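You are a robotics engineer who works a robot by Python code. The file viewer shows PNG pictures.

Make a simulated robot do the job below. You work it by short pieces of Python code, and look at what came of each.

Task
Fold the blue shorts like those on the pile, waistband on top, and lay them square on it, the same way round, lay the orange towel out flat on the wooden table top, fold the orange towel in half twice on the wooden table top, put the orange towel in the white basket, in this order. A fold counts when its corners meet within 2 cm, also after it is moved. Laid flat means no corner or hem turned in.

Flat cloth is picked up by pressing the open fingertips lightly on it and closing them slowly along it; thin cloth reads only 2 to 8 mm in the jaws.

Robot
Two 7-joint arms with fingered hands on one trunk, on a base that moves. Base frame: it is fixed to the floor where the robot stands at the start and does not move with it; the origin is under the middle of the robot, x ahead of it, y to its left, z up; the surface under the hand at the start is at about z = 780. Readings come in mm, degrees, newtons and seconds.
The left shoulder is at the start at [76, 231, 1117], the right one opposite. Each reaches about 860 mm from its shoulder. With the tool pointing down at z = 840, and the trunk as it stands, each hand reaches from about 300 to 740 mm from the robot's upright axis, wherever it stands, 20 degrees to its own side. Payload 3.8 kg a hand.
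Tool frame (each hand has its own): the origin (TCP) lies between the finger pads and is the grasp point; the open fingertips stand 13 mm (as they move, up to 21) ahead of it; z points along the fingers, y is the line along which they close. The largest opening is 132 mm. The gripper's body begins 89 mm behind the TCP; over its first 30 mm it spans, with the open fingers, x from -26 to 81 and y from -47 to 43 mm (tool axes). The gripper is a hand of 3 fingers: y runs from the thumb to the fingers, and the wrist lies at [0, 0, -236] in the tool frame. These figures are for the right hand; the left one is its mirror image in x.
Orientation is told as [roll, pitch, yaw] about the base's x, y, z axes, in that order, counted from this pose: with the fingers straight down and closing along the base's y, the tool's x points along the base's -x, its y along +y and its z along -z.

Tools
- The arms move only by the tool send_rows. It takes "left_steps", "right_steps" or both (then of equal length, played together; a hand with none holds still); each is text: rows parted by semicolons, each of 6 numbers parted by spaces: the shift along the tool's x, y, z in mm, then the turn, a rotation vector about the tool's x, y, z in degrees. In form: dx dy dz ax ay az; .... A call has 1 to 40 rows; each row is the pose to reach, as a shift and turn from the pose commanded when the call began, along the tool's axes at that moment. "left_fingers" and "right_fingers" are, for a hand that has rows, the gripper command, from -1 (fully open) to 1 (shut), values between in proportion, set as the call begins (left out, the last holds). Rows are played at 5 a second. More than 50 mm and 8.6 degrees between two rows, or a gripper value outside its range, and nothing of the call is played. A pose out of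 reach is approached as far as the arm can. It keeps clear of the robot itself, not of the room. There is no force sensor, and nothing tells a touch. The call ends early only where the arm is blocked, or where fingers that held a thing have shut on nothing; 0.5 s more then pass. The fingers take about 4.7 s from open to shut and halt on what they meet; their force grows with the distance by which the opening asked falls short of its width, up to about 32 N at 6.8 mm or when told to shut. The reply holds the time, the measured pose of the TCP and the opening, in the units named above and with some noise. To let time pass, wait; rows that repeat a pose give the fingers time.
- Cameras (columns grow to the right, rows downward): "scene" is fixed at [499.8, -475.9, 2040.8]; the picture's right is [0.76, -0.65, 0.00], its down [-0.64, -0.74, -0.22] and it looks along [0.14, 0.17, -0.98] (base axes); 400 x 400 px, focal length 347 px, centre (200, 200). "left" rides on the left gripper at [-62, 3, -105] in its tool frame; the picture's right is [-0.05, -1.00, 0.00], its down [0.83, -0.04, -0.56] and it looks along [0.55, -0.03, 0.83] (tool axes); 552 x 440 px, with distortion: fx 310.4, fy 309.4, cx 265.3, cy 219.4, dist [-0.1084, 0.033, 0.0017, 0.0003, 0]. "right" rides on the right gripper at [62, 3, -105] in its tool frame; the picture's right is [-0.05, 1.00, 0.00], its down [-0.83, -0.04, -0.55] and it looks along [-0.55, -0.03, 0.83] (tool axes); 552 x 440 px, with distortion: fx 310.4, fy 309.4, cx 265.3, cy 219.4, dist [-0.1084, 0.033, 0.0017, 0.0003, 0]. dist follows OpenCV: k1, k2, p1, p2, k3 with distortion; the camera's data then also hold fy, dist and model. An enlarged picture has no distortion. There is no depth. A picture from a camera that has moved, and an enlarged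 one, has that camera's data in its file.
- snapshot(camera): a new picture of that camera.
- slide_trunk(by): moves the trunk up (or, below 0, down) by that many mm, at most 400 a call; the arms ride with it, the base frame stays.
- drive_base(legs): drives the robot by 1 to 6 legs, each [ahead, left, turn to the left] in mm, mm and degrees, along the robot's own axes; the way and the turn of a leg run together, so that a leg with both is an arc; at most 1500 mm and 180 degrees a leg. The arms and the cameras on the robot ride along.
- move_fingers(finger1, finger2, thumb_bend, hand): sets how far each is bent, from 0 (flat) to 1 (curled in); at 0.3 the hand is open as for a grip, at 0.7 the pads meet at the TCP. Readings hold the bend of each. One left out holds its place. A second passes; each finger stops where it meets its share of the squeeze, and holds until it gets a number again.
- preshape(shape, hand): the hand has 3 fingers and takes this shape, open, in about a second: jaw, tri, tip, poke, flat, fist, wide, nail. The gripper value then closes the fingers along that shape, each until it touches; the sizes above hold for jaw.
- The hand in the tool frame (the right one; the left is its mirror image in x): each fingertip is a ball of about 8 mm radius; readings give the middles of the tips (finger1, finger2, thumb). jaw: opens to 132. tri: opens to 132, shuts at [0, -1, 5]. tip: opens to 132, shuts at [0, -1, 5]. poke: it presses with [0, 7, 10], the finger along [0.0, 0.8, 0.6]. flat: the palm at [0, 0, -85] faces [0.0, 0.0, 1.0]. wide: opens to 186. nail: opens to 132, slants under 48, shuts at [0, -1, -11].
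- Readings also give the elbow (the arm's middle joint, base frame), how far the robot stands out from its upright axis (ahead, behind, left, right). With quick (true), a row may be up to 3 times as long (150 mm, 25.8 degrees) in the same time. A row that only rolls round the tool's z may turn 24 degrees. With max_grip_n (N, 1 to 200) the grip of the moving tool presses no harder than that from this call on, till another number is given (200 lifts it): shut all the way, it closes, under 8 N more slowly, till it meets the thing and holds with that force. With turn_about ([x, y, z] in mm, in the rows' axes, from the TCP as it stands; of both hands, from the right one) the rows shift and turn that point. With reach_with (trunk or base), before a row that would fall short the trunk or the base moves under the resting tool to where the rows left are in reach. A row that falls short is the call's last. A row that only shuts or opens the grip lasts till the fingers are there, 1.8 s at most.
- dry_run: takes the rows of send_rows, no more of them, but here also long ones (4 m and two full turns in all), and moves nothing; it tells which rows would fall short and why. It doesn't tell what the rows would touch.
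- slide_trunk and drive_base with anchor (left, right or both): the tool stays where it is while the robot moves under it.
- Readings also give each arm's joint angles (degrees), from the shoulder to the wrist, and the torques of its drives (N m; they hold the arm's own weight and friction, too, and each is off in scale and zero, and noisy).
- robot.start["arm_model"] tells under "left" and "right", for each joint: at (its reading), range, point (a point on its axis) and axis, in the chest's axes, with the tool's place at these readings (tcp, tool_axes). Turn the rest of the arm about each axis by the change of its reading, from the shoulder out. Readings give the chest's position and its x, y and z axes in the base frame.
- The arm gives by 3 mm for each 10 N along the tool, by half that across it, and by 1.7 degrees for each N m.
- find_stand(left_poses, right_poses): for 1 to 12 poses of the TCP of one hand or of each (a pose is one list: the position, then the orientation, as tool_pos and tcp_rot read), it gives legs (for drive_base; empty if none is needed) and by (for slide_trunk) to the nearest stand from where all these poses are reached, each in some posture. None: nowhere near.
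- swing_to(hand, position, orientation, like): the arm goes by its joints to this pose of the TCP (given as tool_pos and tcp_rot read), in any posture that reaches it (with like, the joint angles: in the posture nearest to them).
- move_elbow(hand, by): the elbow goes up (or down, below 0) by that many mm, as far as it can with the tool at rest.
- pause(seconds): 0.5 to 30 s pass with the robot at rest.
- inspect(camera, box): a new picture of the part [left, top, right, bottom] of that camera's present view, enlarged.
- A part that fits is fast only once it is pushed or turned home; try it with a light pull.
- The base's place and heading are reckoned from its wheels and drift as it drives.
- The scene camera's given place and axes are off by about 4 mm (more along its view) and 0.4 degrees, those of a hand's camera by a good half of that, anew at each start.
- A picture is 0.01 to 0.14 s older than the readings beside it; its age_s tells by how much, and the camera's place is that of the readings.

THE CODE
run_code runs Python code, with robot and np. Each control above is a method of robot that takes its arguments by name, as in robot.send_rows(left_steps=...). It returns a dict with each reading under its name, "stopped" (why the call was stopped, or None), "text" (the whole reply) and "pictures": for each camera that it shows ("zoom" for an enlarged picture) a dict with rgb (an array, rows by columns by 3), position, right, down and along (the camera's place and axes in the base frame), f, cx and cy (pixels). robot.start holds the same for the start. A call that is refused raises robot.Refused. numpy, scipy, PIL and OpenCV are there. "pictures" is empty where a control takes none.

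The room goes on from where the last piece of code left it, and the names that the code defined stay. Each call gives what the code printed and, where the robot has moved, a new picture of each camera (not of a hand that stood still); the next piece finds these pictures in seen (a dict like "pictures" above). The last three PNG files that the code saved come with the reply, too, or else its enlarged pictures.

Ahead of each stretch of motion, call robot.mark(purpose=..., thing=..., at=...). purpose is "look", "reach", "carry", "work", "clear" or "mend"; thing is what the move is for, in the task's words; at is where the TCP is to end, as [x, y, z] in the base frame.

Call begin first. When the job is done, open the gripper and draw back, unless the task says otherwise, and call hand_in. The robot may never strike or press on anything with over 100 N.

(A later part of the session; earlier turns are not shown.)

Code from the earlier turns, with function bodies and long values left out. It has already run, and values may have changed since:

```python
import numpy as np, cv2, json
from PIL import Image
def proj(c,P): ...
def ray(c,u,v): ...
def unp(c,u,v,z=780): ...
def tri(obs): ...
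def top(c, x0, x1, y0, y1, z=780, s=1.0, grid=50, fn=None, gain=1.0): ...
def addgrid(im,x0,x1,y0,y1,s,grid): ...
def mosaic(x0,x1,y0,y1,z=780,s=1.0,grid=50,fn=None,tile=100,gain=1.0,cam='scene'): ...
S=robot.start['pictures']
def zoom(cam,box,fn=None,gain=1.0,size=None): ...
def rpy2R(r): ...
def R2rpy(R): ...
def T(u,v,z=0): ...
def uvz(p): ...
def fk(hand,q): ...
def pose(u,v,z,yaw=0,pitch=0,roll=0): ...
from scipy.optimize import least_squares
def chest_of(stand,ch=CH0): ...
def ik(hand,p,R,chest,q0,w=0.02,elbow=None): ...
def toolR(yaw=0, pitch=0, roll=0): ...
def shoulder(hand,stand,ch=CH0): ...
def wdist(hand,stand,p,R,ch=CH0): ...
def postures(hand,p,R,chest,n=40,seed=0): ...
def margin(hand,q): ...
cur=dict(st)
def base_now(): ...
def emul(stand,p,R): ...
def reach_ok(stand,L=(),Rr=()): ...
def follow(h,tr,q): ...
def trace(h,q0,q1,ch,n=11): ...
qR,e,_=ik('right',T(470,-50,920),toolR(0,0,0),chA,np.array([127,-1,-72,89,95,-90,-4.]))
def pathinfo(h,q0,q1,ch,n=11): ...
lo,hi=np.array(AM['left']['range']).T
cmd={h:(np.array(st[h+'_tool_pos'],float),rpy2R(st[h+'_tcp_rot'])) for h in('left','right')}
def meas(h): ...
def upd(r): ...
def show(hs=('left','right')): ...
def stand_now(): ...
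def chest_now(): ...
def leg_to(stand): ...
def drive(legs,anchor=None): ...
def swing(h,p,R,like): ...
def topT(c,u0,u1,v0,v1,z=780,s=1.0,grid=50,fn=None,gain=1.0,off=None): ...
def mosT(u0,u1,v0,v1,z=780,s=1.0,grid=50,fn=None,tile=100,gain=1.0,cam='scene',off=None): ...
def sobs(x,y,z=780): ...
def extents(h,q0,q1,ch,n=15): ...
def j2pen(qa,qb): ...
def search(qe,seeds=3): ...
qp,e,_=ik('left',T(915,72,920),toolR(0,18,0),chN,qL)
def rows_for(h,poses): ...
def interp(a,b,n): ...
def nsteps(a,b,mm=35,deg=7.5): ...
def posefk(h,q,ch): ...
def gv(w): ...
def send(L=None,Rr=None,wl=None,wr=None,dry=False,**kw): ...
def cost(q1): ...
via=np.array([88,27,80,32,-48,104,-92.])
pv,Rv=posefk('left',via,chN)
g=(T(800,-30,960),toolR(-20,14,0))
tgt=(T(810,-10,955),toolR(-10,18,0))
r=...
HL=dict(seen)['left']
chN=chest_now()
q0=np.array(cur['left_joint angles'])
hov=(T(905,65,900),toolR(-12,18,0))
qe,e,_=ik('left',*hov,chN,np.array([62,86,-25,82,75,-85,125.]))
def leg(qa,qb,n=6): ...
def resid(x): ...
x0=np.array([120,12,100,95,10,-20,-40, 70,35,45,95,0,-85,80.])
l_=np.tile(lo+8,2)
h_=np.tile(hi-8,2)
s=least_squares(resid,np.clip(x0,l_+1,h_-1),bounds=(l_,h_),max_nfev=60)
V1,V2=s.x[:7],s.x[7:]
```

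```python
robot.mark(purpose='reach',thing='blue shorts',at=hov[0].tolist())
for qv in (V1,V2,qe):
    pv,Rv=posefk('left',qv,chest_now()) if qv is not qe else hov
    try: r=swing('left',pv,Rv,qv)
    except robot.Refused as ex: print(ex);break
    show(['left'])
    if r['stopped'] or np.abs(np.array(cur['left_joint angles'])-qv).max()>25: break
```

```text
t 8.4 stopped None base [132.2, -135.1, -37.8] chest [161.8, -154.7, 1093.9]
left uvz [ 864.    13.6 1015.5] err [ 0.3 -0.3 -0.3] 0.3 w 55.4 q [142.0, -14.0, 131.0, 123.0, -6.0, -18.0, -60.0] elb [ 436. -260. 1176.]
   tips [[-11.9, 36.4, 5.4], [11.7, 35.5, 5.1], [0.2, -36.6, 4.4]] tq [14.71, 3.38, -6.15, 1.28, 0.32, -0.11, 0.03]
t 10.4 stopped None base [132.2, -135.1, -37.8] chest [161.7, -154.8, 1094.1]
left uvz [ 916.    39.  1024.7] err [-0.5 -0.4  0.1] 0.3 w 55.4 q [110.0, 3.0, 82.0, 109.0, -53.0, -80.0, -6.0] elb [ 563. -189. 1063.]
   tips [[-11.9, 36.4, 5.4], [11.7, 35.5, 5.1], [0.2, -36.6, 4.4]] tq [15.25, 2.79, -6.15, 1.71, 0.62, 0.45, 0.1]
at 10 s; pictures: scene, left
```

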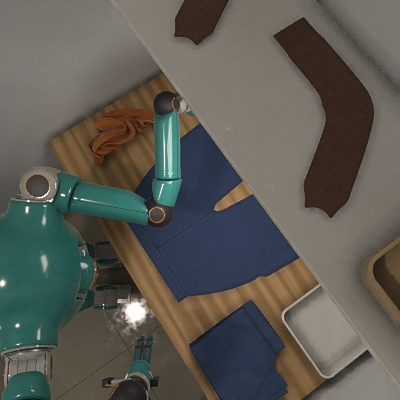

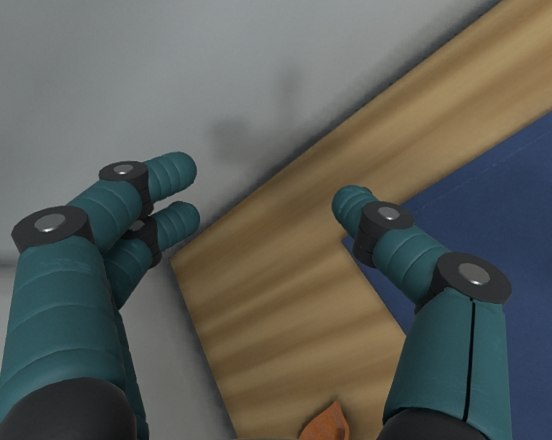

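```python
q0=np.array(cur['left_joint angles']);chN=chest_now()
print(np.round(pathinfo('left',q0,qe,chN)),extents('left',q0,qe,chN));trace('left',q0,qe,chN,6)
def resid(x):
    qs=[q0,x,qe];r=[]
    for qa,qb in zip(qs[:-1],qs[1:]):
        E,W,P=leg(qa,qb)
        lin=P[0]+(P[-1]-P[0])*np.linspace(0,1,6)[:,None]
        r+=[(P-lin).ravel()*.8,(P[-1]-P[0])*.7,(qb-qa)*.5,np.maximum(0,920-E[:,2])*4,np.maximum(0,P[:,0]-945)*3]
    return np.concatenate(r)
l_=lo+12;h_=hi-12;l_[1]=45
s=least_squares(resid,np.array([62,52,15,100,20,-98,80.]),bounds=(l_,h_),max_nfev=60);V2=s.x;print(V2.round())
for qa,qb in((q0,V2),(V2,qe)):
    print(np.round(pathinfo('left',qa,qb,chN)),extents('left',qa,qb,chN));trace('left',qa,qb,chN,5)
```

```text
[281.   0.  27. 822.] (array([ 831., -145.,  886.]), array([1036.,  173., 1390.]))
0.0 elbow [ 563. -189. 1063.] wrist [ 740.   21. 1181.] tcp [ 916.   38. 1024.]
0.2 elbow [ 622. -104. 1039.] wrist [ 737.   66. 1257.] tcp [ 966.   87. 1200.]
0.4 elbow [ 650.   -6. 1024.] wrist [ 734.   55. 1304.] tcp [ 970.   32. 1300.]
0.6 elbow [ 651.   91. 1025.] wrist [ 756.   16. 1295.] tcp [ 975.  -58. 1248.]
0.8 elbow [ 630.  177. 1047.] wrist [ 797.    5. 1225.] tcp [ 968.  -60. 1075.]
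1.0 elbow [ 594.  244. 1091.] wrist [ 831.   65. 1129.] tcp [905.  65. 904.]
[  53.   48.   27.  104.    9. -103.   57.]
[106.   0.  57. 235.] (array([850., -47., 938.]), array([ 999.,  207., 1215.]))
0.0 elbow [ 563. -189. 1063.] wrist [ 740.   21. 1181.] tcp [ 916.   38. 1024.]
0.2 elbow [ 604. -119. 1005.] wrist [ 741.   69. 1193.] tcp [ 940.  104. 1070.]
0.5 elbow [621. -35. 956.] wrist [ 741.   85. 1203.] tcp [ 951.  123. 1100.]
0.8 elbow [615.  55. 925.] wrist [ 747.   73. 1193.] tcp [ 953.  105. 1082.]
1.0 elbow [594. 142. 917.] wrist [ 758.   52. 1151.] tcp [ 937.   89. 1001.]
[ 75.   0.  51. 201.] (array([868., -67., 886.]), array([1014.,  166., 1129.]))
0.0 elbow [594. 142. 917.] wrist [ 758.   52. 1151.] tcp [ 937.   89. 1001.]
0.2 elbow [606. 170. 959.] wrist [ 775.   23. 1158.] tcp [948.  30. 997.]
0.5 elbow [ 611.  197. 1002.] wrist [ 793.   13. 1151.] tcp [942.   6. 968.]
0.8 elbow [ 607.  221. 1047.] wrist [ 813.   26. 1139.] tcp [926.  20. 931.]
1.0 elbow [ 594.  244. 1091.] wrist [ 831.   65. 1129.] tcp [905.  65. 904.]
at 10 s; pictures: none, as the robot has not moved
```

```python
V2=np.array([55,50,23,103,12,-100,62.])
print(np.round(pathinfo('left',q0,V2,chN)))
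pv,Rv=posefk('left',V2,chest_now())
r=swing('left',pv,Rv,V2);show(['left'])
q1=np.array(cur['left_joint angles']);pi=pathinfo('left',q1,qe,chN);print(np.round(pi))
if pi[0]<150:
    r=swing('left',*hov,qe);show(['left'])
```

```text
[124.   0.  49. 275.]
t 14.7 stopped None base [132.2, -135.2, -37.8] chest [161.5, -154.7, 1094.4]
left uvz [ 946.8   58.3 1012.4] err [-0.3 -0.2 -0.3] 0.2 w 55.4 q [48.0, 91.0, -9.0, 102.0, 45.0, -78.0, 101.0] elb [ 579.  262. 1093.]
   tips [[-11.9, 36.4, 5.4], [11.7, 35.5, 5.1], [0.2, -36.6, 4.4]] tq [9.5, 12.12, 6.84, 1.19, -0.79, 0.27, -0.01]
[ 10.   0.  32. 118.]
t 16.2 stopped None base [132.2, -135.1, -37.8] chest [161.7, -155.1, 1093.3]
left uvz [905.1  64.2 899.9] err [ 0.1 -0.8 -0.1] 0.2 w 55.4 q [58.0, 88.0, -23.0, 84.0, 76.0, -84.0, 120.0] elb [ 595.  242. 1086.]
   tips [[-11.9, 36.4, 5.4], [11.7, 35.5, 5.1], [0.2, -36.6, 4.4]] tq [9.92, 12.8, 6.99, 1.69, -0.29, 0.15, 0.03]
at 16 s; pictures: scene, left
```

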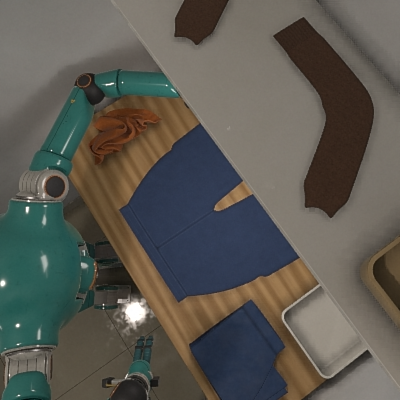

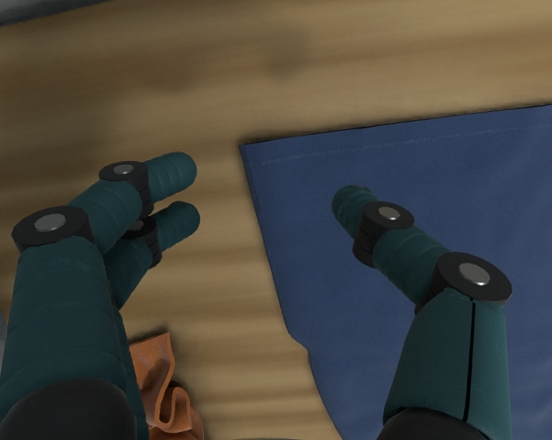

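```python
HL2=dict(seen)['left']
print(tri([(HL,115.5,49),(HL2,239,144)]), uvz(tri([(HL,115.5,49),(HL2,239,144)])[0]))
topT(HL2,700,1060,-200,250,z=786,s=2.5,fn='a.png',gain=1.4)
gR=(T(455,-48,900),toolR(0,0,0))
send(Rr=interp(cmd['right'],gR,16),dry=True)
qr,e,pts=ik('right',*gR,chest_now(),qR);print(qr.round(),uvz(pts[3]))
print(np.round(pathinfo('right',np.array(cur['right_joint angles']),qr,chest_now())))
for q,e,pts in follow('right',[(chest_now(),)+x for x in interp(cmd['right'],gR,8)],np.array(cur['right_joint angles'])): print(q.round(),round(e),uvz(pts[3]).round())
```

```text
(array([930.32379024, -19.49084836, 783.50343922]), [0.12149562571949064, 0.12149562571962573]) [926.54996133  85.95008453 783.50343922]
right hand would fall short: row 6, 7, 8, 9, 10, 11, 12, 13, 14, 15, 16 (row 6: joint 2 at its end (1 is at the shoulder); short by 28.0 mm and 2.0 degrees; another posture of the arm reaches the last pose; with reach_with the robot looks for a place from which the rows are in reach)
right fingertips at the last pose, as now bent (base frame): [[443.0, -24.0, 895.0], [467.0, -27.0, 895.0], [438.0, -174.0, 896.0]]
[127.  -1. -72.  92.  95. -90.  -1.] [ 419.34114087 -344.88716726 1135.59806957]
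[155.   0.  70. 760.]
[  2. 135.  50. 125. 133. -80. -33.] 0 [  58. -594. 1301.]
[ -6. 144.  60. 127. 134. -73. -28.] 0 [ 106. -574. 1319.]
[-33. 144.  90. 130. 123. -78. -15.] 30 [ 151. -607. 1265.]
[-34. 144.  90. 135. 121. -70. -15.] 78 [ 152. -608. 1263.]
[-35. 144.  90. 138. 119. -63. -16.] 128 [ 153. -610. 1259.]
[-37. 144.  90. 141. 116. -56. -17.] 180 [ 155. -612. 1254.]
[-39. 144.  90. 141. 115. -52. -22.] 234 [ 158. -615. 1247.]
[-42. 144.  90. 141. 114. -48. -26.] 290 [ 160. -619. 1240.]
at 16 s; pictures: scene, a.png
```

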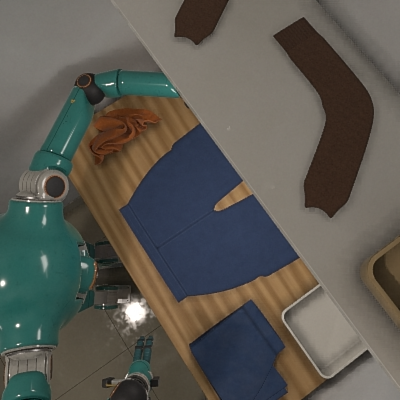

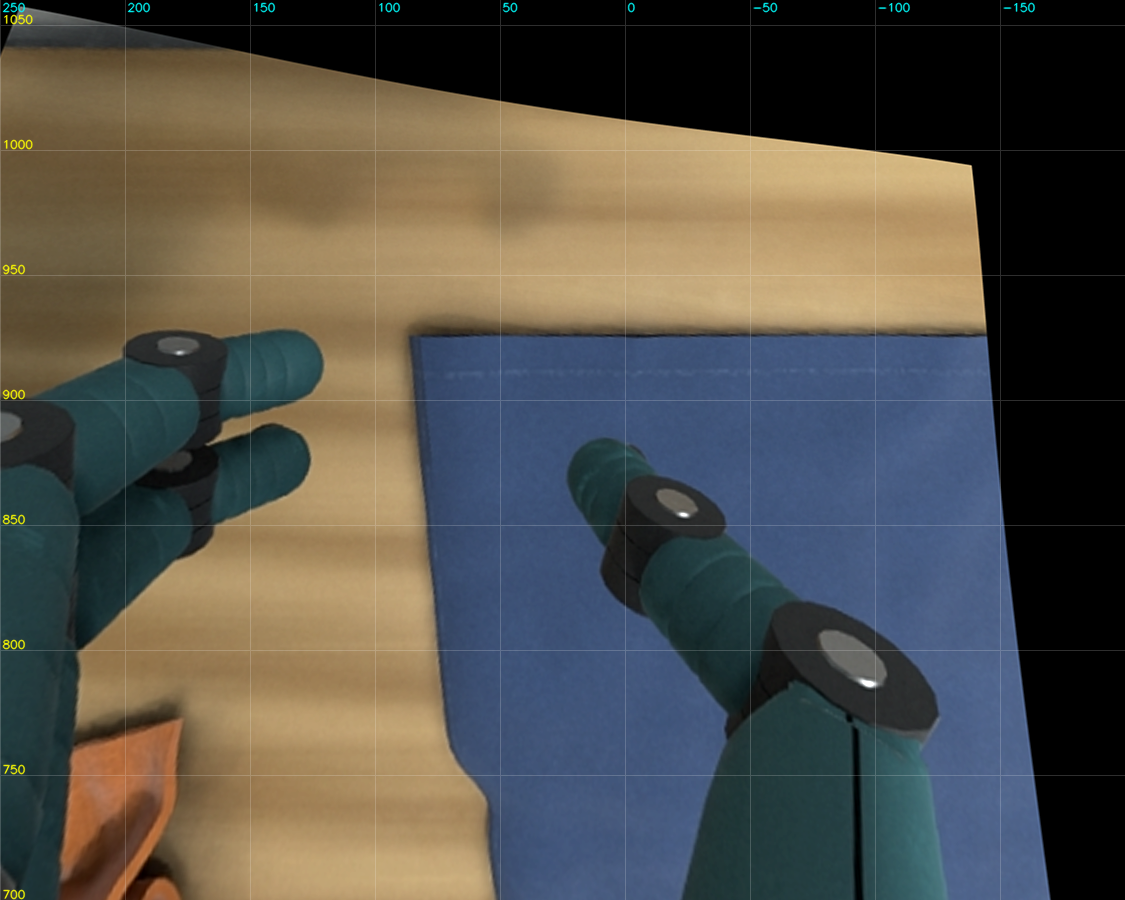

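```python
robot.mark(purpose='reach',thing='blue shorts',at=gR[0].tolist())
r=swing('right',*gR,qr);show()
```

```text
t 23.3 stopped None base [132.2, -135.2, -37.8] chest [161.6, -155.0, 1093.5]
left uvz [905.2  64.5 899.7] err [ 0.2 -0.5 -0.3] 0.1 w 55.4 q [58.0, 88.0, -23.0, 84.0, 76.0, -84.0, 120.0] elb [ 595.  242. 1085.]
   tips [[-11.9, 36.4, 5.4], [11.7, 35.5, 5.1], [0.2, -36.6, 4.4]] tq [10.09, 13.0, 7.05, 1.56, -0.24, 0.26, -0.01]
right uvz [455.3 -48.  899.9] err [ 0.3  0.  -0.1] 0.2 w 131.9 q [126.0, -2.0, -71.0, 91.0, 94.0, -91.0, -1.0] elb [ 420. -345. 1130.]
   tips [[11.8, 74.8, 5.4], [-11.6, 73.5, 5.5], [0.4, -75.0, 4.3]] tq [13.95, 4.27, 5.96, -0.28, 0.14, 0.05, 0.02]
at 23 s; pictures: scene, right
```

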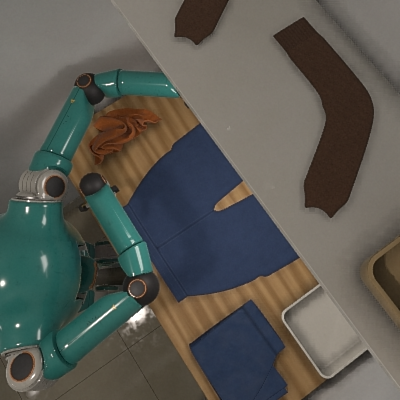

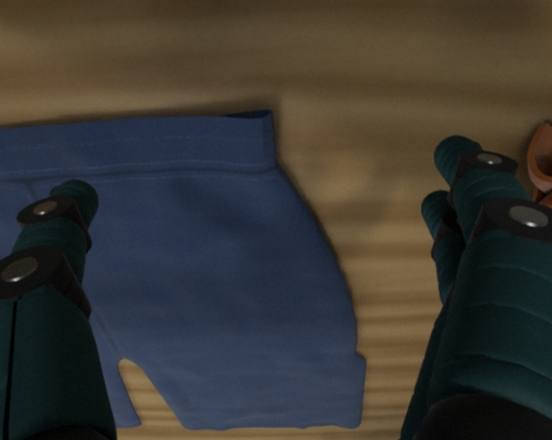

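```python
HR=dict(seen)['right']
mosT(400,620,-260,60,z=787,s=3.5,fn='a.png',gain=2.0,cam='right',tile=200,grid=20)
print(uvz(tri([(HR,272,111),(S['right'],405,152.5)])[0]))
for n,c,px in [('waistL',HR,(272,111)),('seamL',HR,(277,167)),('crotch',HR,(123,358)),('crotch',HL,(506,156))]:
    print(n,[uvz(unp(c,*px,z)).round(1) for z in(782,788)])
```

```text
[449.55237383 -43.64646847 790.70723875]
waistL [array([449.3, -43.1, 782. ]), array([447.8, -43.1, 788. ])]
seamL [array([492.8, -41. , 782. ]), array([490.1, -41.1, 788. ])]
crotch [array([ 747.9, -248.5,  782. ]), array([ 738.4, -243. ,  788. ])]
crotch [array([ 735.6, -235.6,  782. ]), array([ 737.6, -231.8,  788. ])]
at 23 s; pictures: a.png
```

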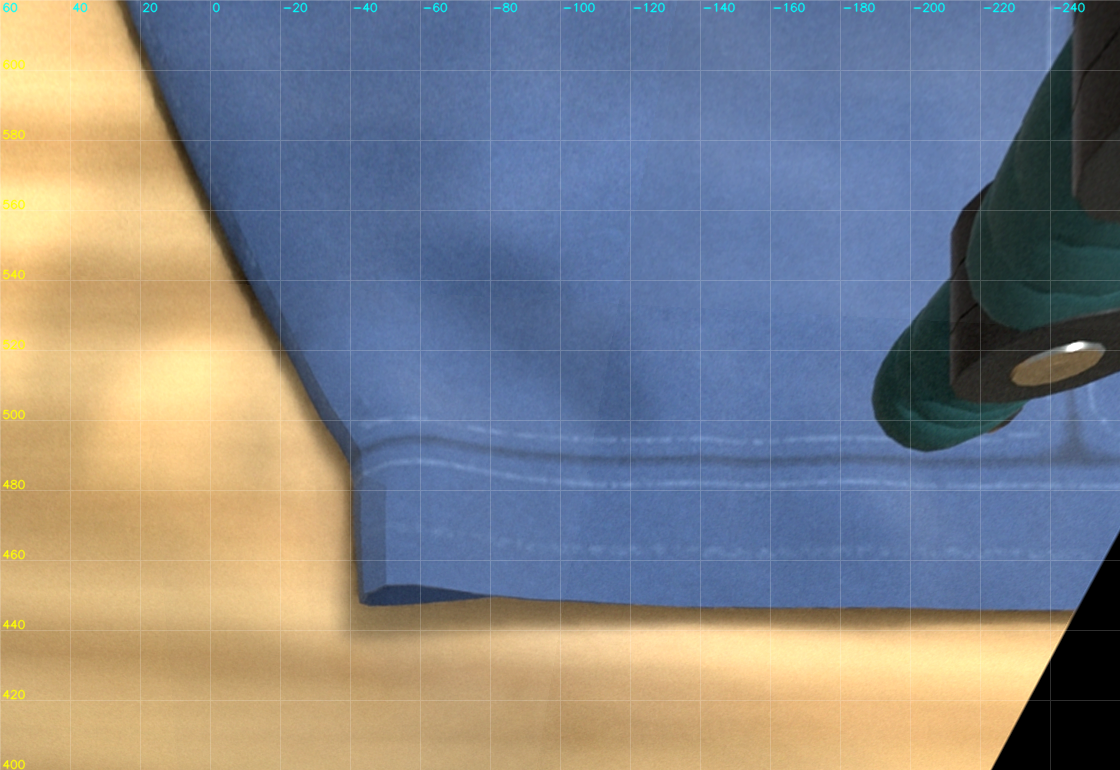

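```python
gL=(T(903,82,810),toolR(-5,10,0));gR=(T(469,-44,812),toolR(0,0,0))
robot.mark(purpose='reach',thing='blue shorts',at=T(903,82,794).tolist())
r=send(L=interp(cmd['left'],gL,9),Rr=interp(cmd['right'],gR,9),wl=40,wr=40);show()
```

```text
t 25.6 stopped None base [132.2, -135.1, -37.8] chest [161.5, -154.9, 1093.5]
left uvz [902.7  81.2 809.8] err [-0.3 -0.8 -0.2] 0.1 w 39.2 q [55.0, 81.0, -25.0, 74.0, 76.0, -82.0, 120.0] elb [ 601.  228. 1043.]
   tips [[-11.9, 28.9, 5.0], [11.9, 27.8, 5.4], [0.0, -28.1, 3.8]] tq [10.88, 12.84, 6.03, 2.02, -0.25, 0.3, 0.05]
right uvz [469.3 -44.3 811.3] err [ 0.3 -0.3 -0.7] 0.2 w 36.5 q [118.0, -6.0, -80.0, 87.0, 87.0, -84.0, -4.0] elb [ 420. -338. 1079.]
   tips [[12.2, 24.4, 3.5], [-11.8, 24.2, 3.8], [-0.1, -24.8, 2.7]] tq [13.97, 2.66, 5.89, 0.22, 0.04, 0.14, 0.01]
at 26 s; pictures: scene, right, left
```

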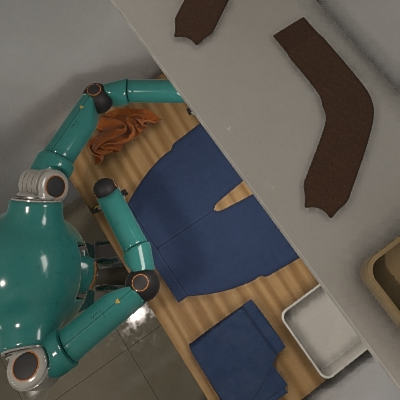

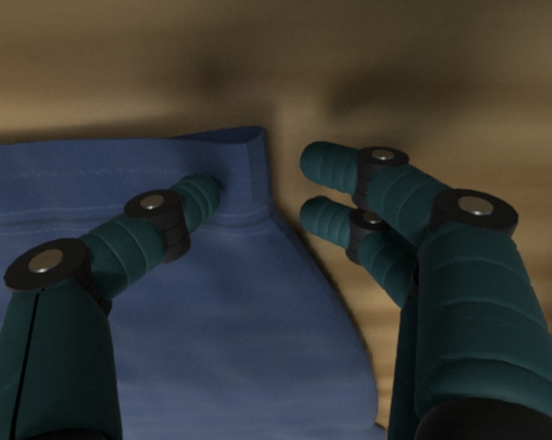

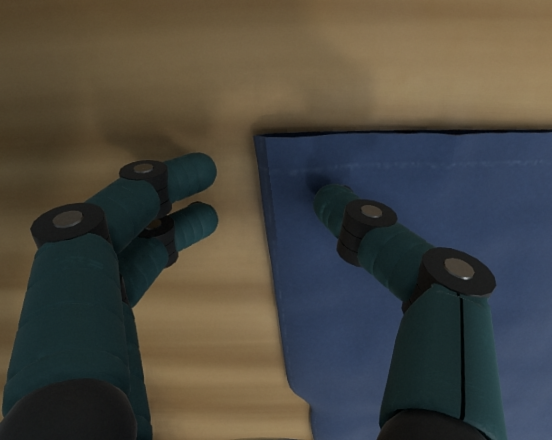

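```python
def shifted(h,d): return (cmd[h][0]+T(*d),cmd[h][1])
def zerr(h): return meas(h)[0][2]-cmd[h][0][2]
def brief(hs=('left','right')):
    for h in hs: print(h,'cmd z',round(cmd[h][0][2],1),'err',uvz(meas(h)[0]-cmd[h][0]).round(1),'w',cur[h+'_gripper_width'],'tq',cur[h+'_joint torques'][:4],'tips',cur[h+'_fingertips'],'chz',cur['chest position'][2])
gL=(T(903,82,799),toolR(-5,10,0));gR=(T(470,-44,795),toolR(0,0,0))
r=send(L=interp(cmd['left'],gL,3),Rr=interp(cmd['right'],gR,3));brief()
for i in range(3):
    dl=zerr('left')<0.7;dr=zerr('right')<0.7
    if not(dl or dr): break
    r=send(L=[shifted('left',(0,0,-2))] if dl else None,Rr=[shifted('right',(0,0,-2))] if dr else None);brief()
```

```text
left cmd z 799.0 err [ 0.3 -0.8 -0.1] w 39.2 tq [9.83, 12.7, 5.94, 2.16] tips [[-11.9, 28.9, 5.0], [11.9, 27.8, 5.4], [0.0, -28.1, 3.8]] chz 1093.5
right cmd z 795.0 err [-0.9 -0.2  0.9] w 40.3 tq [14.07, 2.15, 5.39, 0.08] tips [[11.4, 28.0, 4.2], [-12.5, 28.0, 4.5], [-0.4, -28.4, 4.2]] chz 1093.5
left cmd z 797.0 err [ 0.2 -0.8  0.3] w 39.2 tq [9.61, 13.02, 5.96, 2.3] tips [[-11.9, 28.9, 5.0], [11.9, 27.8, 5.4], [0.0, -28.1, 3.8]] chz 1093.5
right cmd z 795.0 err [-0.5 -0.2  1. ] w 38.9 tq [13.06, 3.12, 4.7, -0.36] tips [[11.4, 28.0, 4.2], [-12.5, 28.0, 4.5], [-0.4, -28.4, 4.2]] chz 1093.5
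left cmd z 795.0 err [ 0.2 -0.9  0.4] w 39.2 tq [10.72, 13.06, 6.29, 2.08] tips [[-11.9, 28.9, 5.0], [11.9, 27.8, 5.4], [0.0, -28.1, 3.8]] chz 1093.5
right cmd z 795.0 err [-0.2 -0.7  0.8] w 39.7 tq [13.21, 2.55, 4.78, -0.18] tips [[11.4, 28.0, 4.2], [-12.5, 28.0, 4.5], [-0.4, -28.4, 4.2]] chz 1093.5
left cmd z 793.0 err [ 0.3 -0.3  2. ] w 39.7 tq [9.34, 11.73, 4.7, 2.21] tips [[-11.9, 28.9, 5.0], [11.9, 27.8, 5.4], [0.0, -28.1, 3.8]] chz 1093.5
right cmd z 795.0 err [-0.2 -0.8  0.6] w 40.1 tq [13.23, 2.89, 5.02, -0.02] tips [[11.4, 28.0, 4.2], [-12.5, 28.0, 4.5], [-0.4, -28.4, 4.2]] chz 1093.5
at 28 s; pictures: scene, right, left
```

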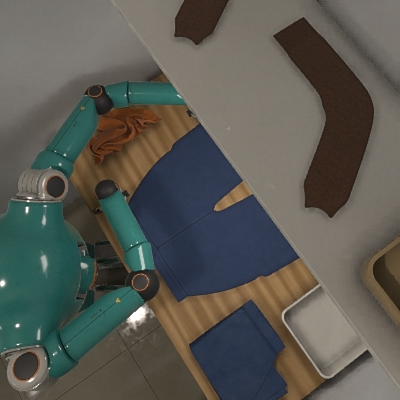

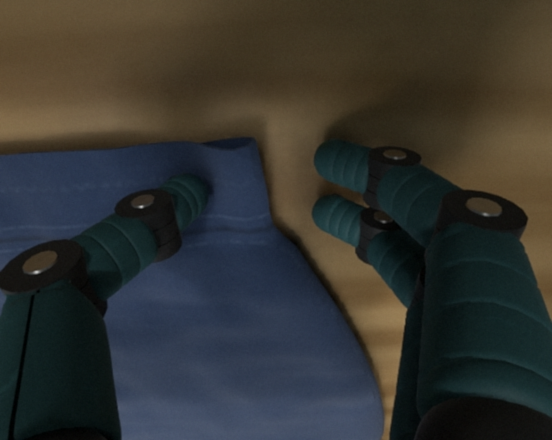

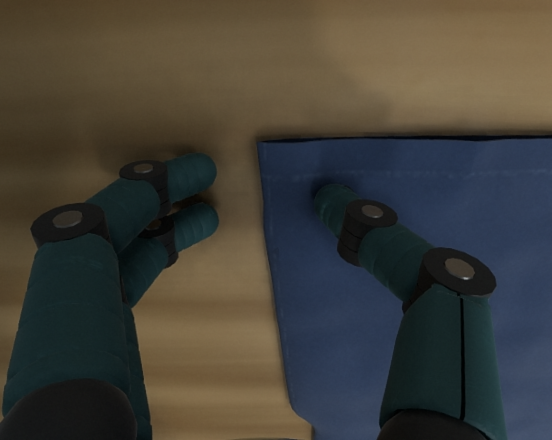

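```python
robot.mark(purpose='reach',thing='blue shorts',at=T(903,68,793).tolist())
L=interp(cmd['left'],shifted('left',(-1,-14,0)),6);Rr=interp(shifted('right',(0,0,-2)),shifted('right',(0,-14,-2.5)),6)
r=send(L=L+[L[-1]]*2,Rr=Rr+[Rr[-1]]*2,wl=0,wr=0);brief()
za=zoom('right',[150,100,400,300],'a.png',2.2,1.5);zb=zoom('left',[140,100,390,300],'b.png',2.2,1.5)
```

```text
left cmd z 793.0 err [0.3 0.9 2.6] w 0.0 tq [8.96, 10.46, 4.78, 1.71] tips [[-12.2, 4.9, 7.3], [11.4, 7.3, 5.9], [0.3, -7.5, 6.7]] chz 1093.5
right cmd z 792.5 err [-0.  -1.   3.2] w 0.0 tq [11.79, 1.94, 3.98, 0.06] tips [[11.8, 3.8, 4.8], [-12.1, 4.2, 5.9], [0.2, -13.7, 4.2]] chz 1093.5
at 31 s; pictures: scene, right, left, a.png, b.png
```

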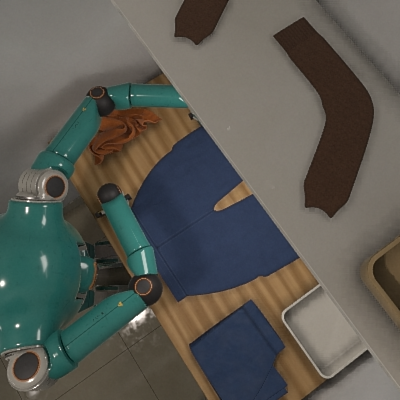

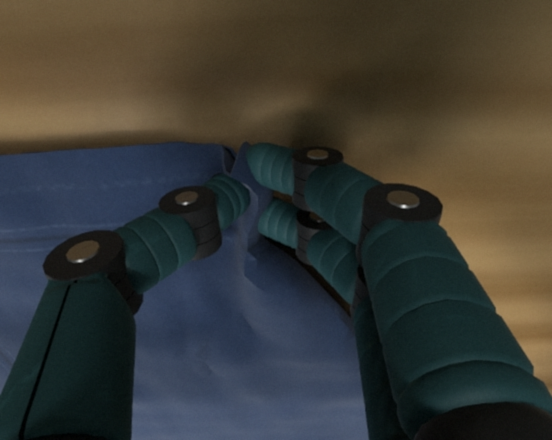

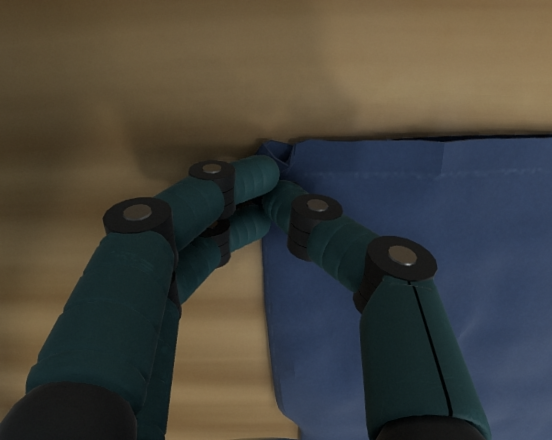

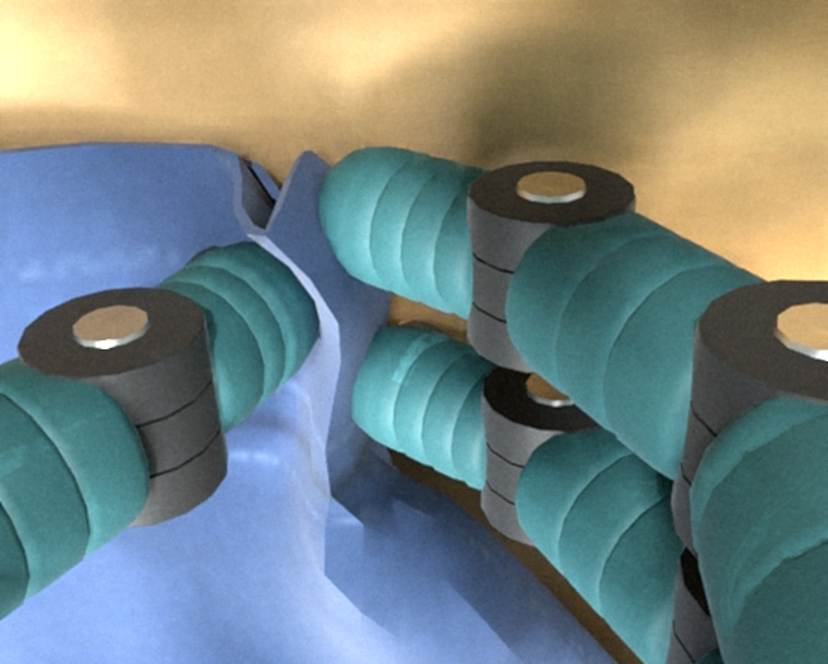

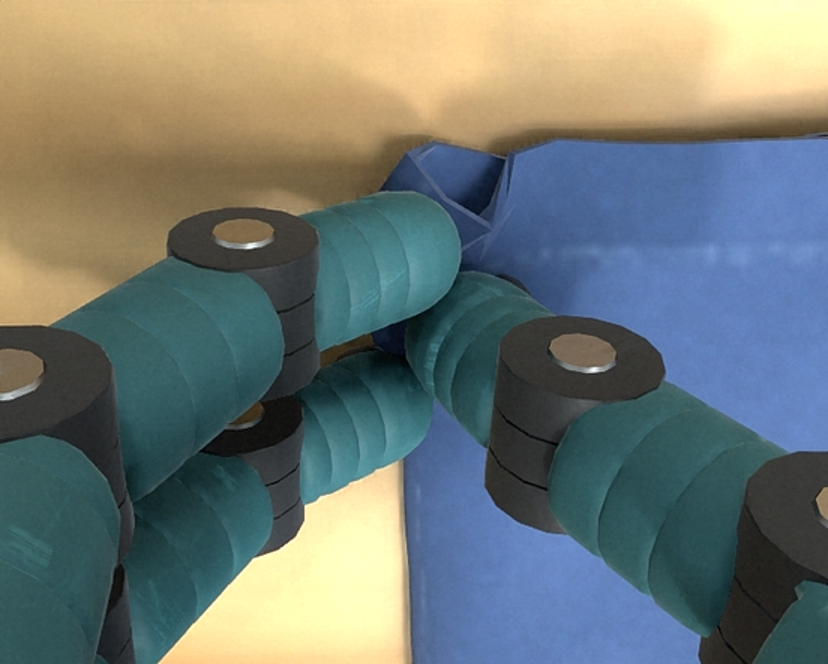

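```python
robot.mark(purpose='work',thing='blue shorts',at=T(898,-85,1050).tolist())
r=send(L=interp(cmd['left'],shifted('left',(0,-3,28)),3),Rr=interp(cmd['right'],shifted('right',(0,-3,22)),3));brief()
za=zoom('right',[150,100,400,300],'a.png',2.2,1.5);zb=zoom('left',[140,100,390,300],'b.png',2.2,1.5)
```

```text
left cmd z 821.0 err [ 0.4 -0.5  0.1] w 0.0 tq [10.98, 12.79, 6.7, 2.2] tips [[-12.4, -3.7, 2.9], [12.2, 0.2, 3.6], [1.0, 1.0, 0.9]] chz 1093.1
right cmd z 814.5 err [-0.3 -0.7  0.4] w 0.1 tq [14.06, 2.89, 5.94, -0.15] tips [[12.1, 1.6, 3.9], [-12.0, 2.7, 4.5], [-0.6, -10.8, 3.6]] chz 1093.1
at 32 s; pictures: scene, right, left, a.png, b.png
```

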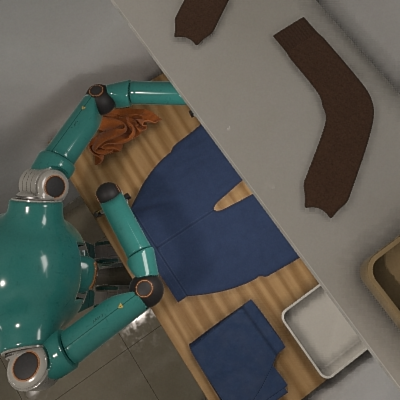

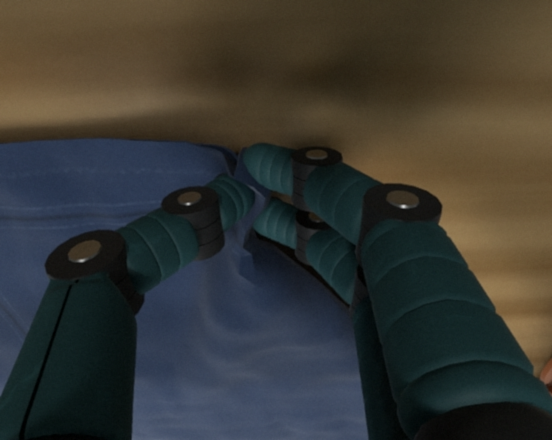

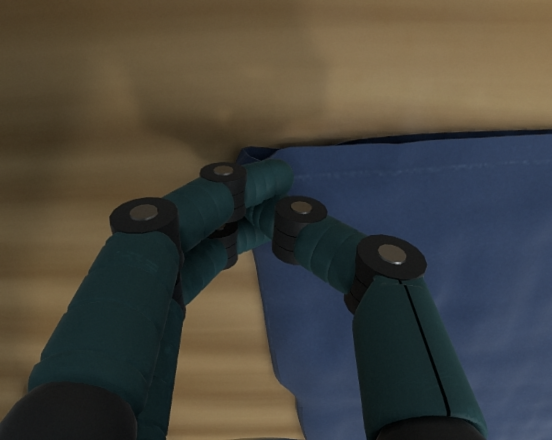

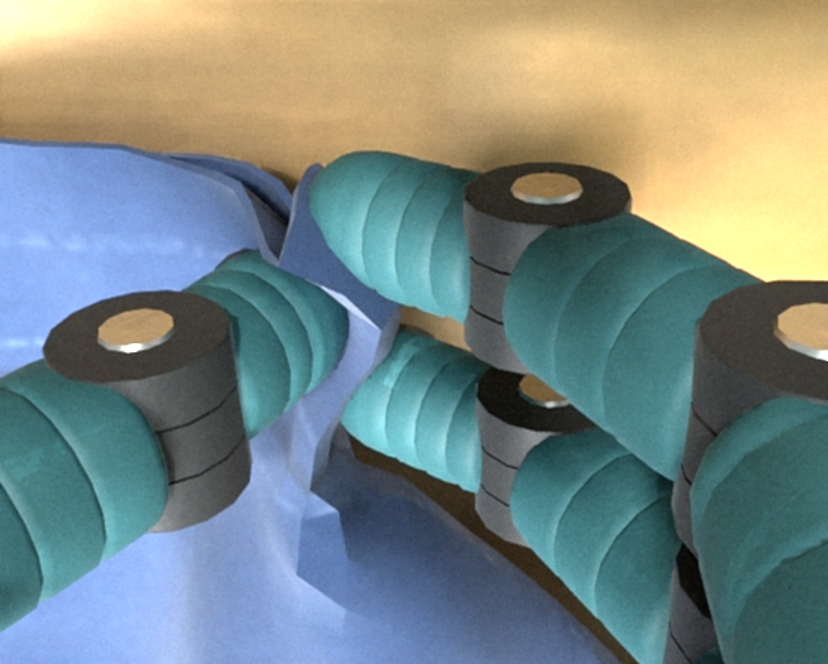

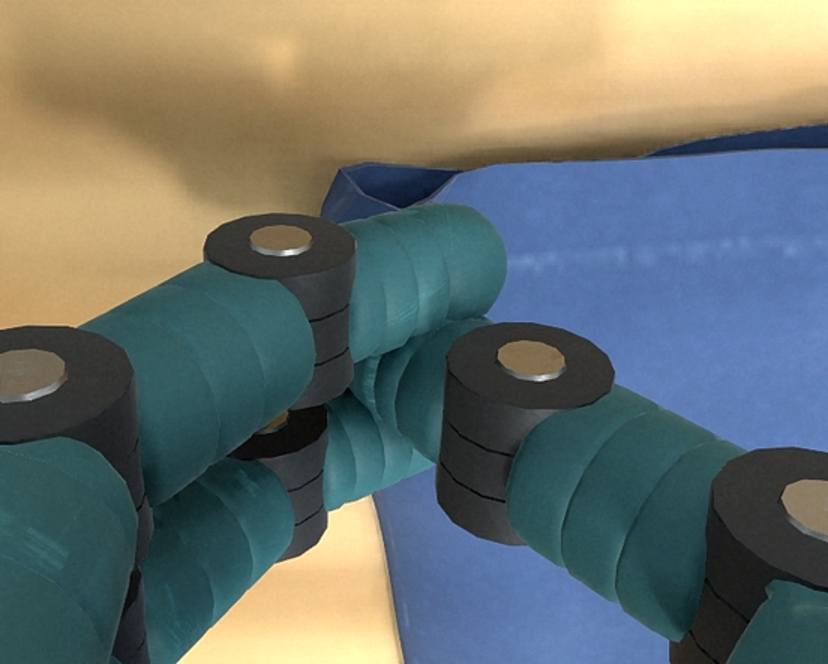

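```python
zb=zoom('left',[205,125,325,270],'a.png',3,2)
cl=robot.snapshot(camera='left')['pictures']['left']
Image.fromarray(np.clip(cl['rgb']*2.2,0,255).astype(np.uint8)).resize((1104,880),Image.BICUBIC).save('b.png')
for p in [(926.5,86,784),(926.5,0,784),(760,69,784),(850,79,784)]: print(p,proj(cl,T(*p)).round())
```

```text
(926.5, 86, 784) [218. 130.]
(926.5, 0, 784) [398. 125.]
(760, 69, 784) [266. 375.]
(850, 79, 784) [243. 267.]
at 33 s; pictures: a.png, b.png
```

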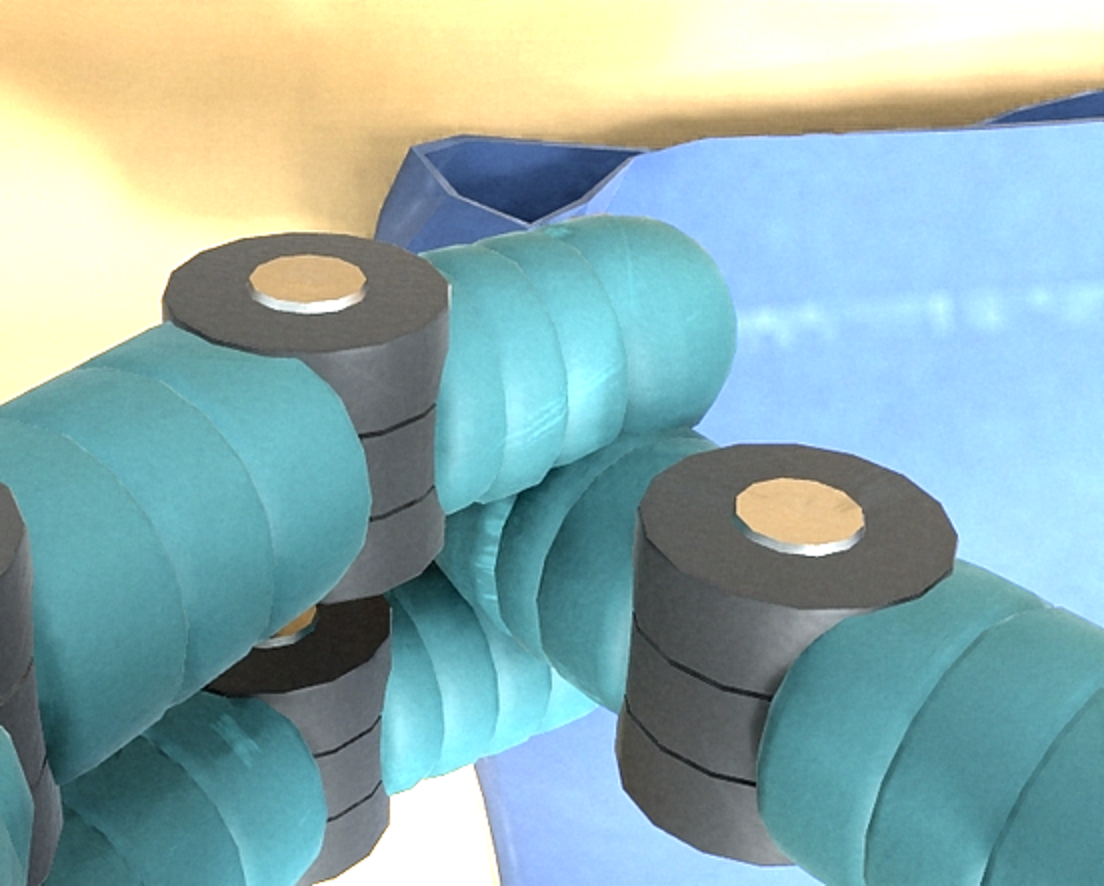

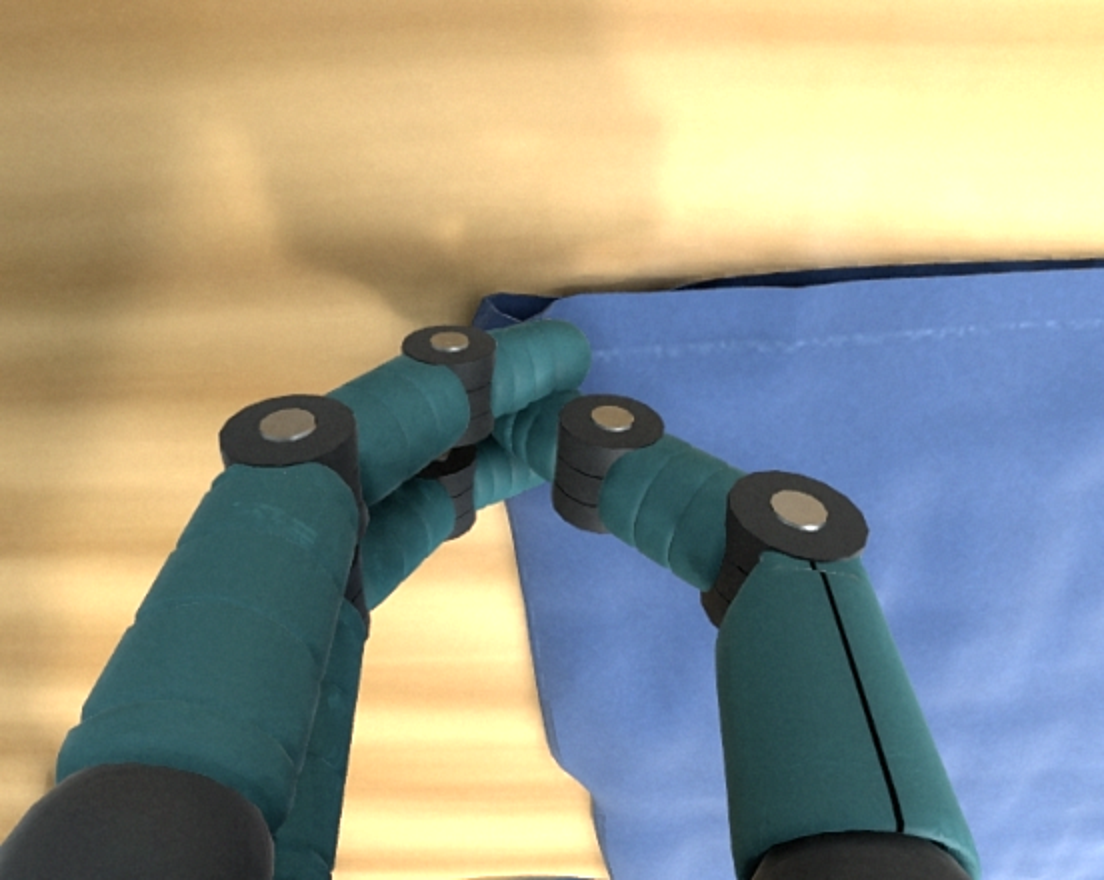

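```python
topT(cl,760,1000,-80,160,z=785,s=4,fn='a.png',gain=1.8,grid=20)
for px in [(243,148),(237,160),(255,255),(265,320),(277,378),(300,147),(400,137)]: print(px,uvz(unp(cl,*px,785)).round(1))
```

```text
(243, 148) [917.5  74.7 785. ]
(237, 160) [911.7  78.  785. ]
(255, 255) [858.2  71.8 785. ]
(265, 320) [811.5  67.9 785. ]
(277, 378) [758.1  61.4 785. ]
(300, 147) [917.   47.3 785. ]
(400, 137) [920.9  -1.1 785. ]
at 33 s; pictures: a.png
```

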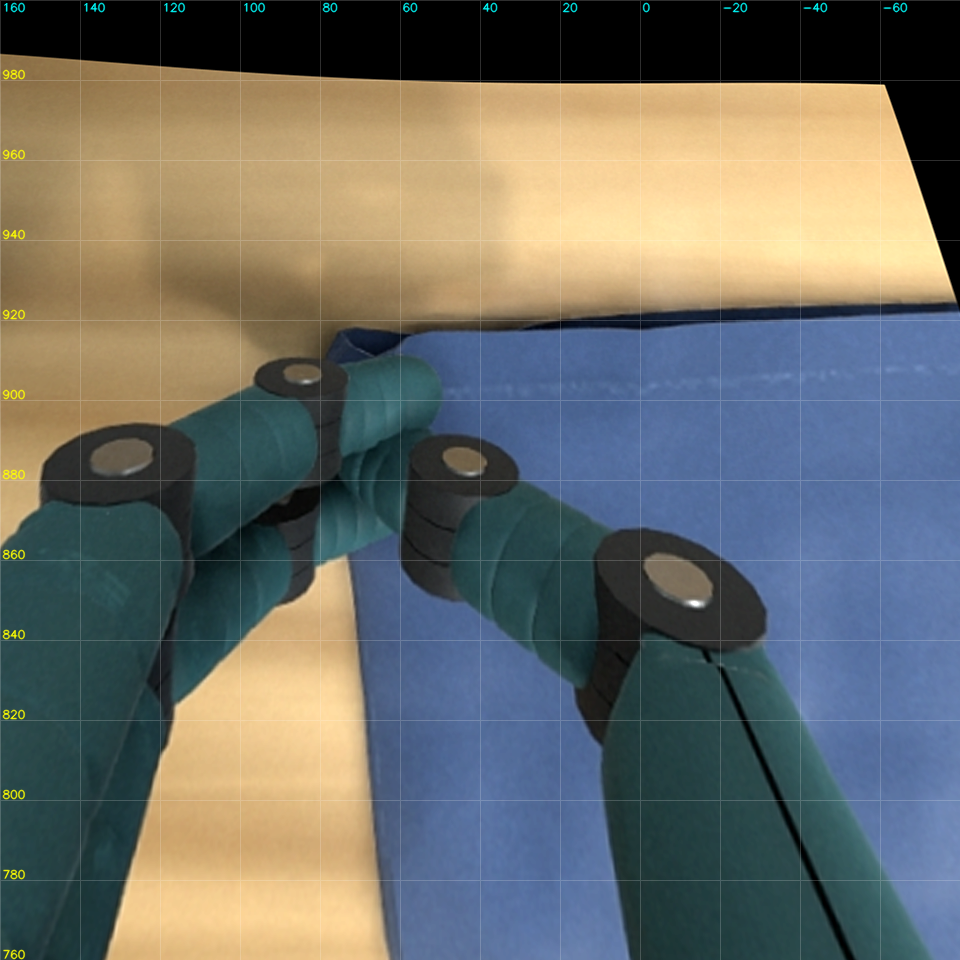

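```python
robot.mark(purpose='mend',thing='blue shorts',at=T(893,70,792).tolist())
g1=(T(893,70,815),toolR(0,0,0));g2=(T(893,70,792.5),toolR(0,0,0))
r=send(L=interp(cmd['left'],g1,6)+interp(g1,g2,4),wl=64);show(['left'])
```

```text
t 35.1 stopped None base [132.2, -135.1, -37.8] chest [161.8, -154.8, 1093.2]
left uvz [892.6  70.1 793.1] err [-0.4  0.1  0.6] 0.3 w 64.6 q [62.0, 74.0, -28.0, 63.0, 76.0, -92.0, 120.0] elb [ 619.  193. 1027.]
   tips [[-11.9, 40.4, 5.2], [12.4, 39.4, 4.6], [0.0, -42.2, 4.3]] tq [11.84, 12.52, 5.14, 2.75, -0.04, -0.07, 0.1]
at 35 s; pictures: scene, left
```

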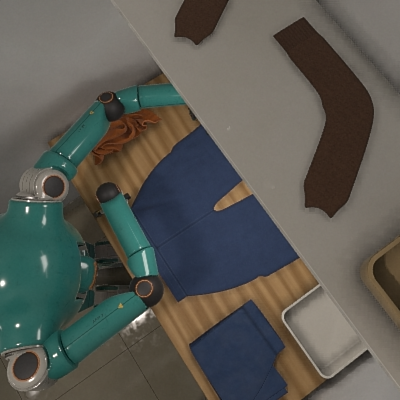

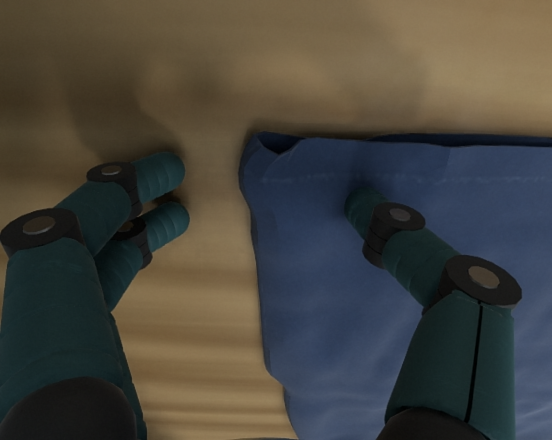

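```python
L=interp(shifted('left',(0,0,-1.5)),shifted('left',(0,-20,-2)),8)
r=send(L=L+[L[-1]]*2,wl=0);brief(['left'])
zb=zoom('left',[140,100,390,300],'b.png',2.2,1.5)
```

```text
left cmd z 790.5 err [ 0.5 -2.   3.4] w 15.3 tq [9.7, 10.16, 3.51, 1.47] tips [[-11.8, 13.0, 4.8], [12.1, 15.4, 5.0], [-0.2, -17.1, 4.5]] chz 1093.5
at 37 s; pictures: scene, left, b.png
```

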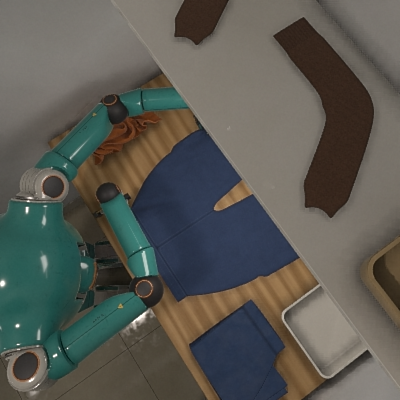

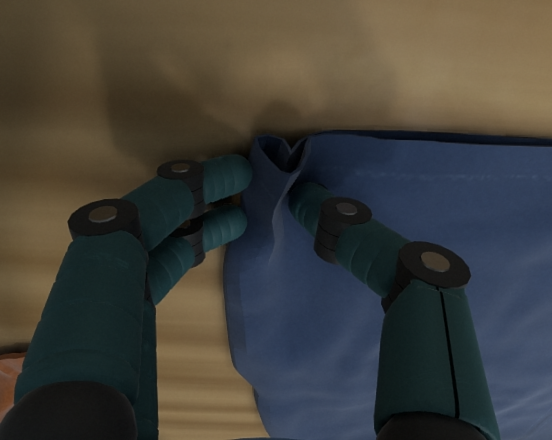

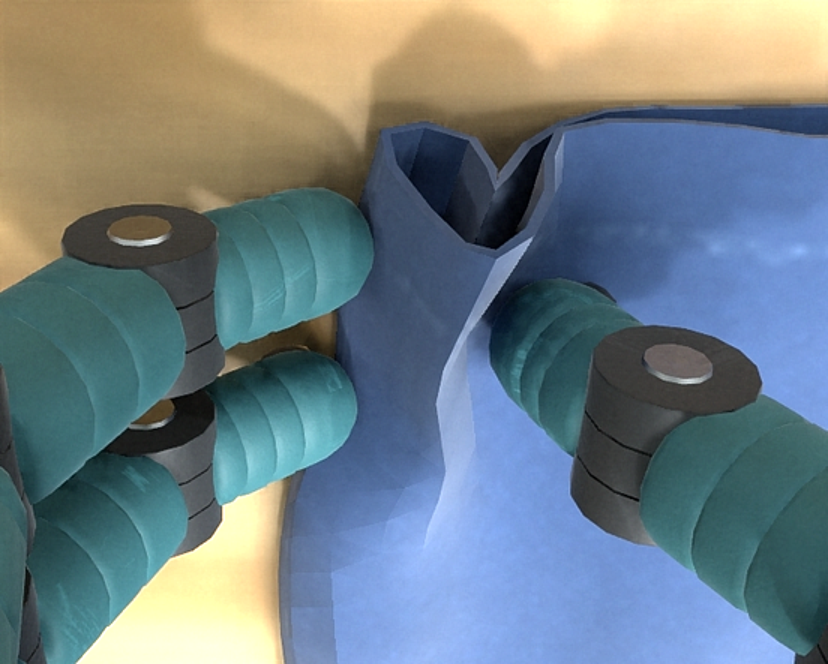

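```python
a=shifted('left',(0,-1,2.5))
r=send(L=[a]*4);brief(['left'])
robot.mark(purpose='work',thing='blue shorts',at=T(893,-85,1040).tolist())
r=send(L=interp(cmd['left'],(T(892,44,835),toolR(0,4,0)),4));brief()
zb=zoom('left',[140,100,390,300],'b.png',2.2,1.5)
```

```text
left cmd z 793.0 err [ 0.1 -1.2  0.8] w 1.9 tq [11.17, 11.22, 4.83, 2.33] tips [[-11.9, 0.8, 4.2], [12.0, 0.9, 3.1], [-0.1, -14.2, 3.1]] chz 1093.5
left cmd z 835.0 err [-0.2 -0.5  0.1] w 1.8 tq [12.06, 12.12, 5.84, 1.73] tips [[-11.9, 0.8, 4.2], [12.0, 0.9, 3.1], [0.4, -13.2, 3.5]] chz 1094.4
right cmd z 814.5 err [-0.1 -0.7  0. ] w 0.0 tq [14.63, 2.8, 5.99, 0.37] tips [[12.1, 1.6, 3.9], [-12.0, 2.7, 4.5], [-0.6, -10.8, 3.6]] chz 1094.4
at 41 s; pictures: scene, left, b.png
```

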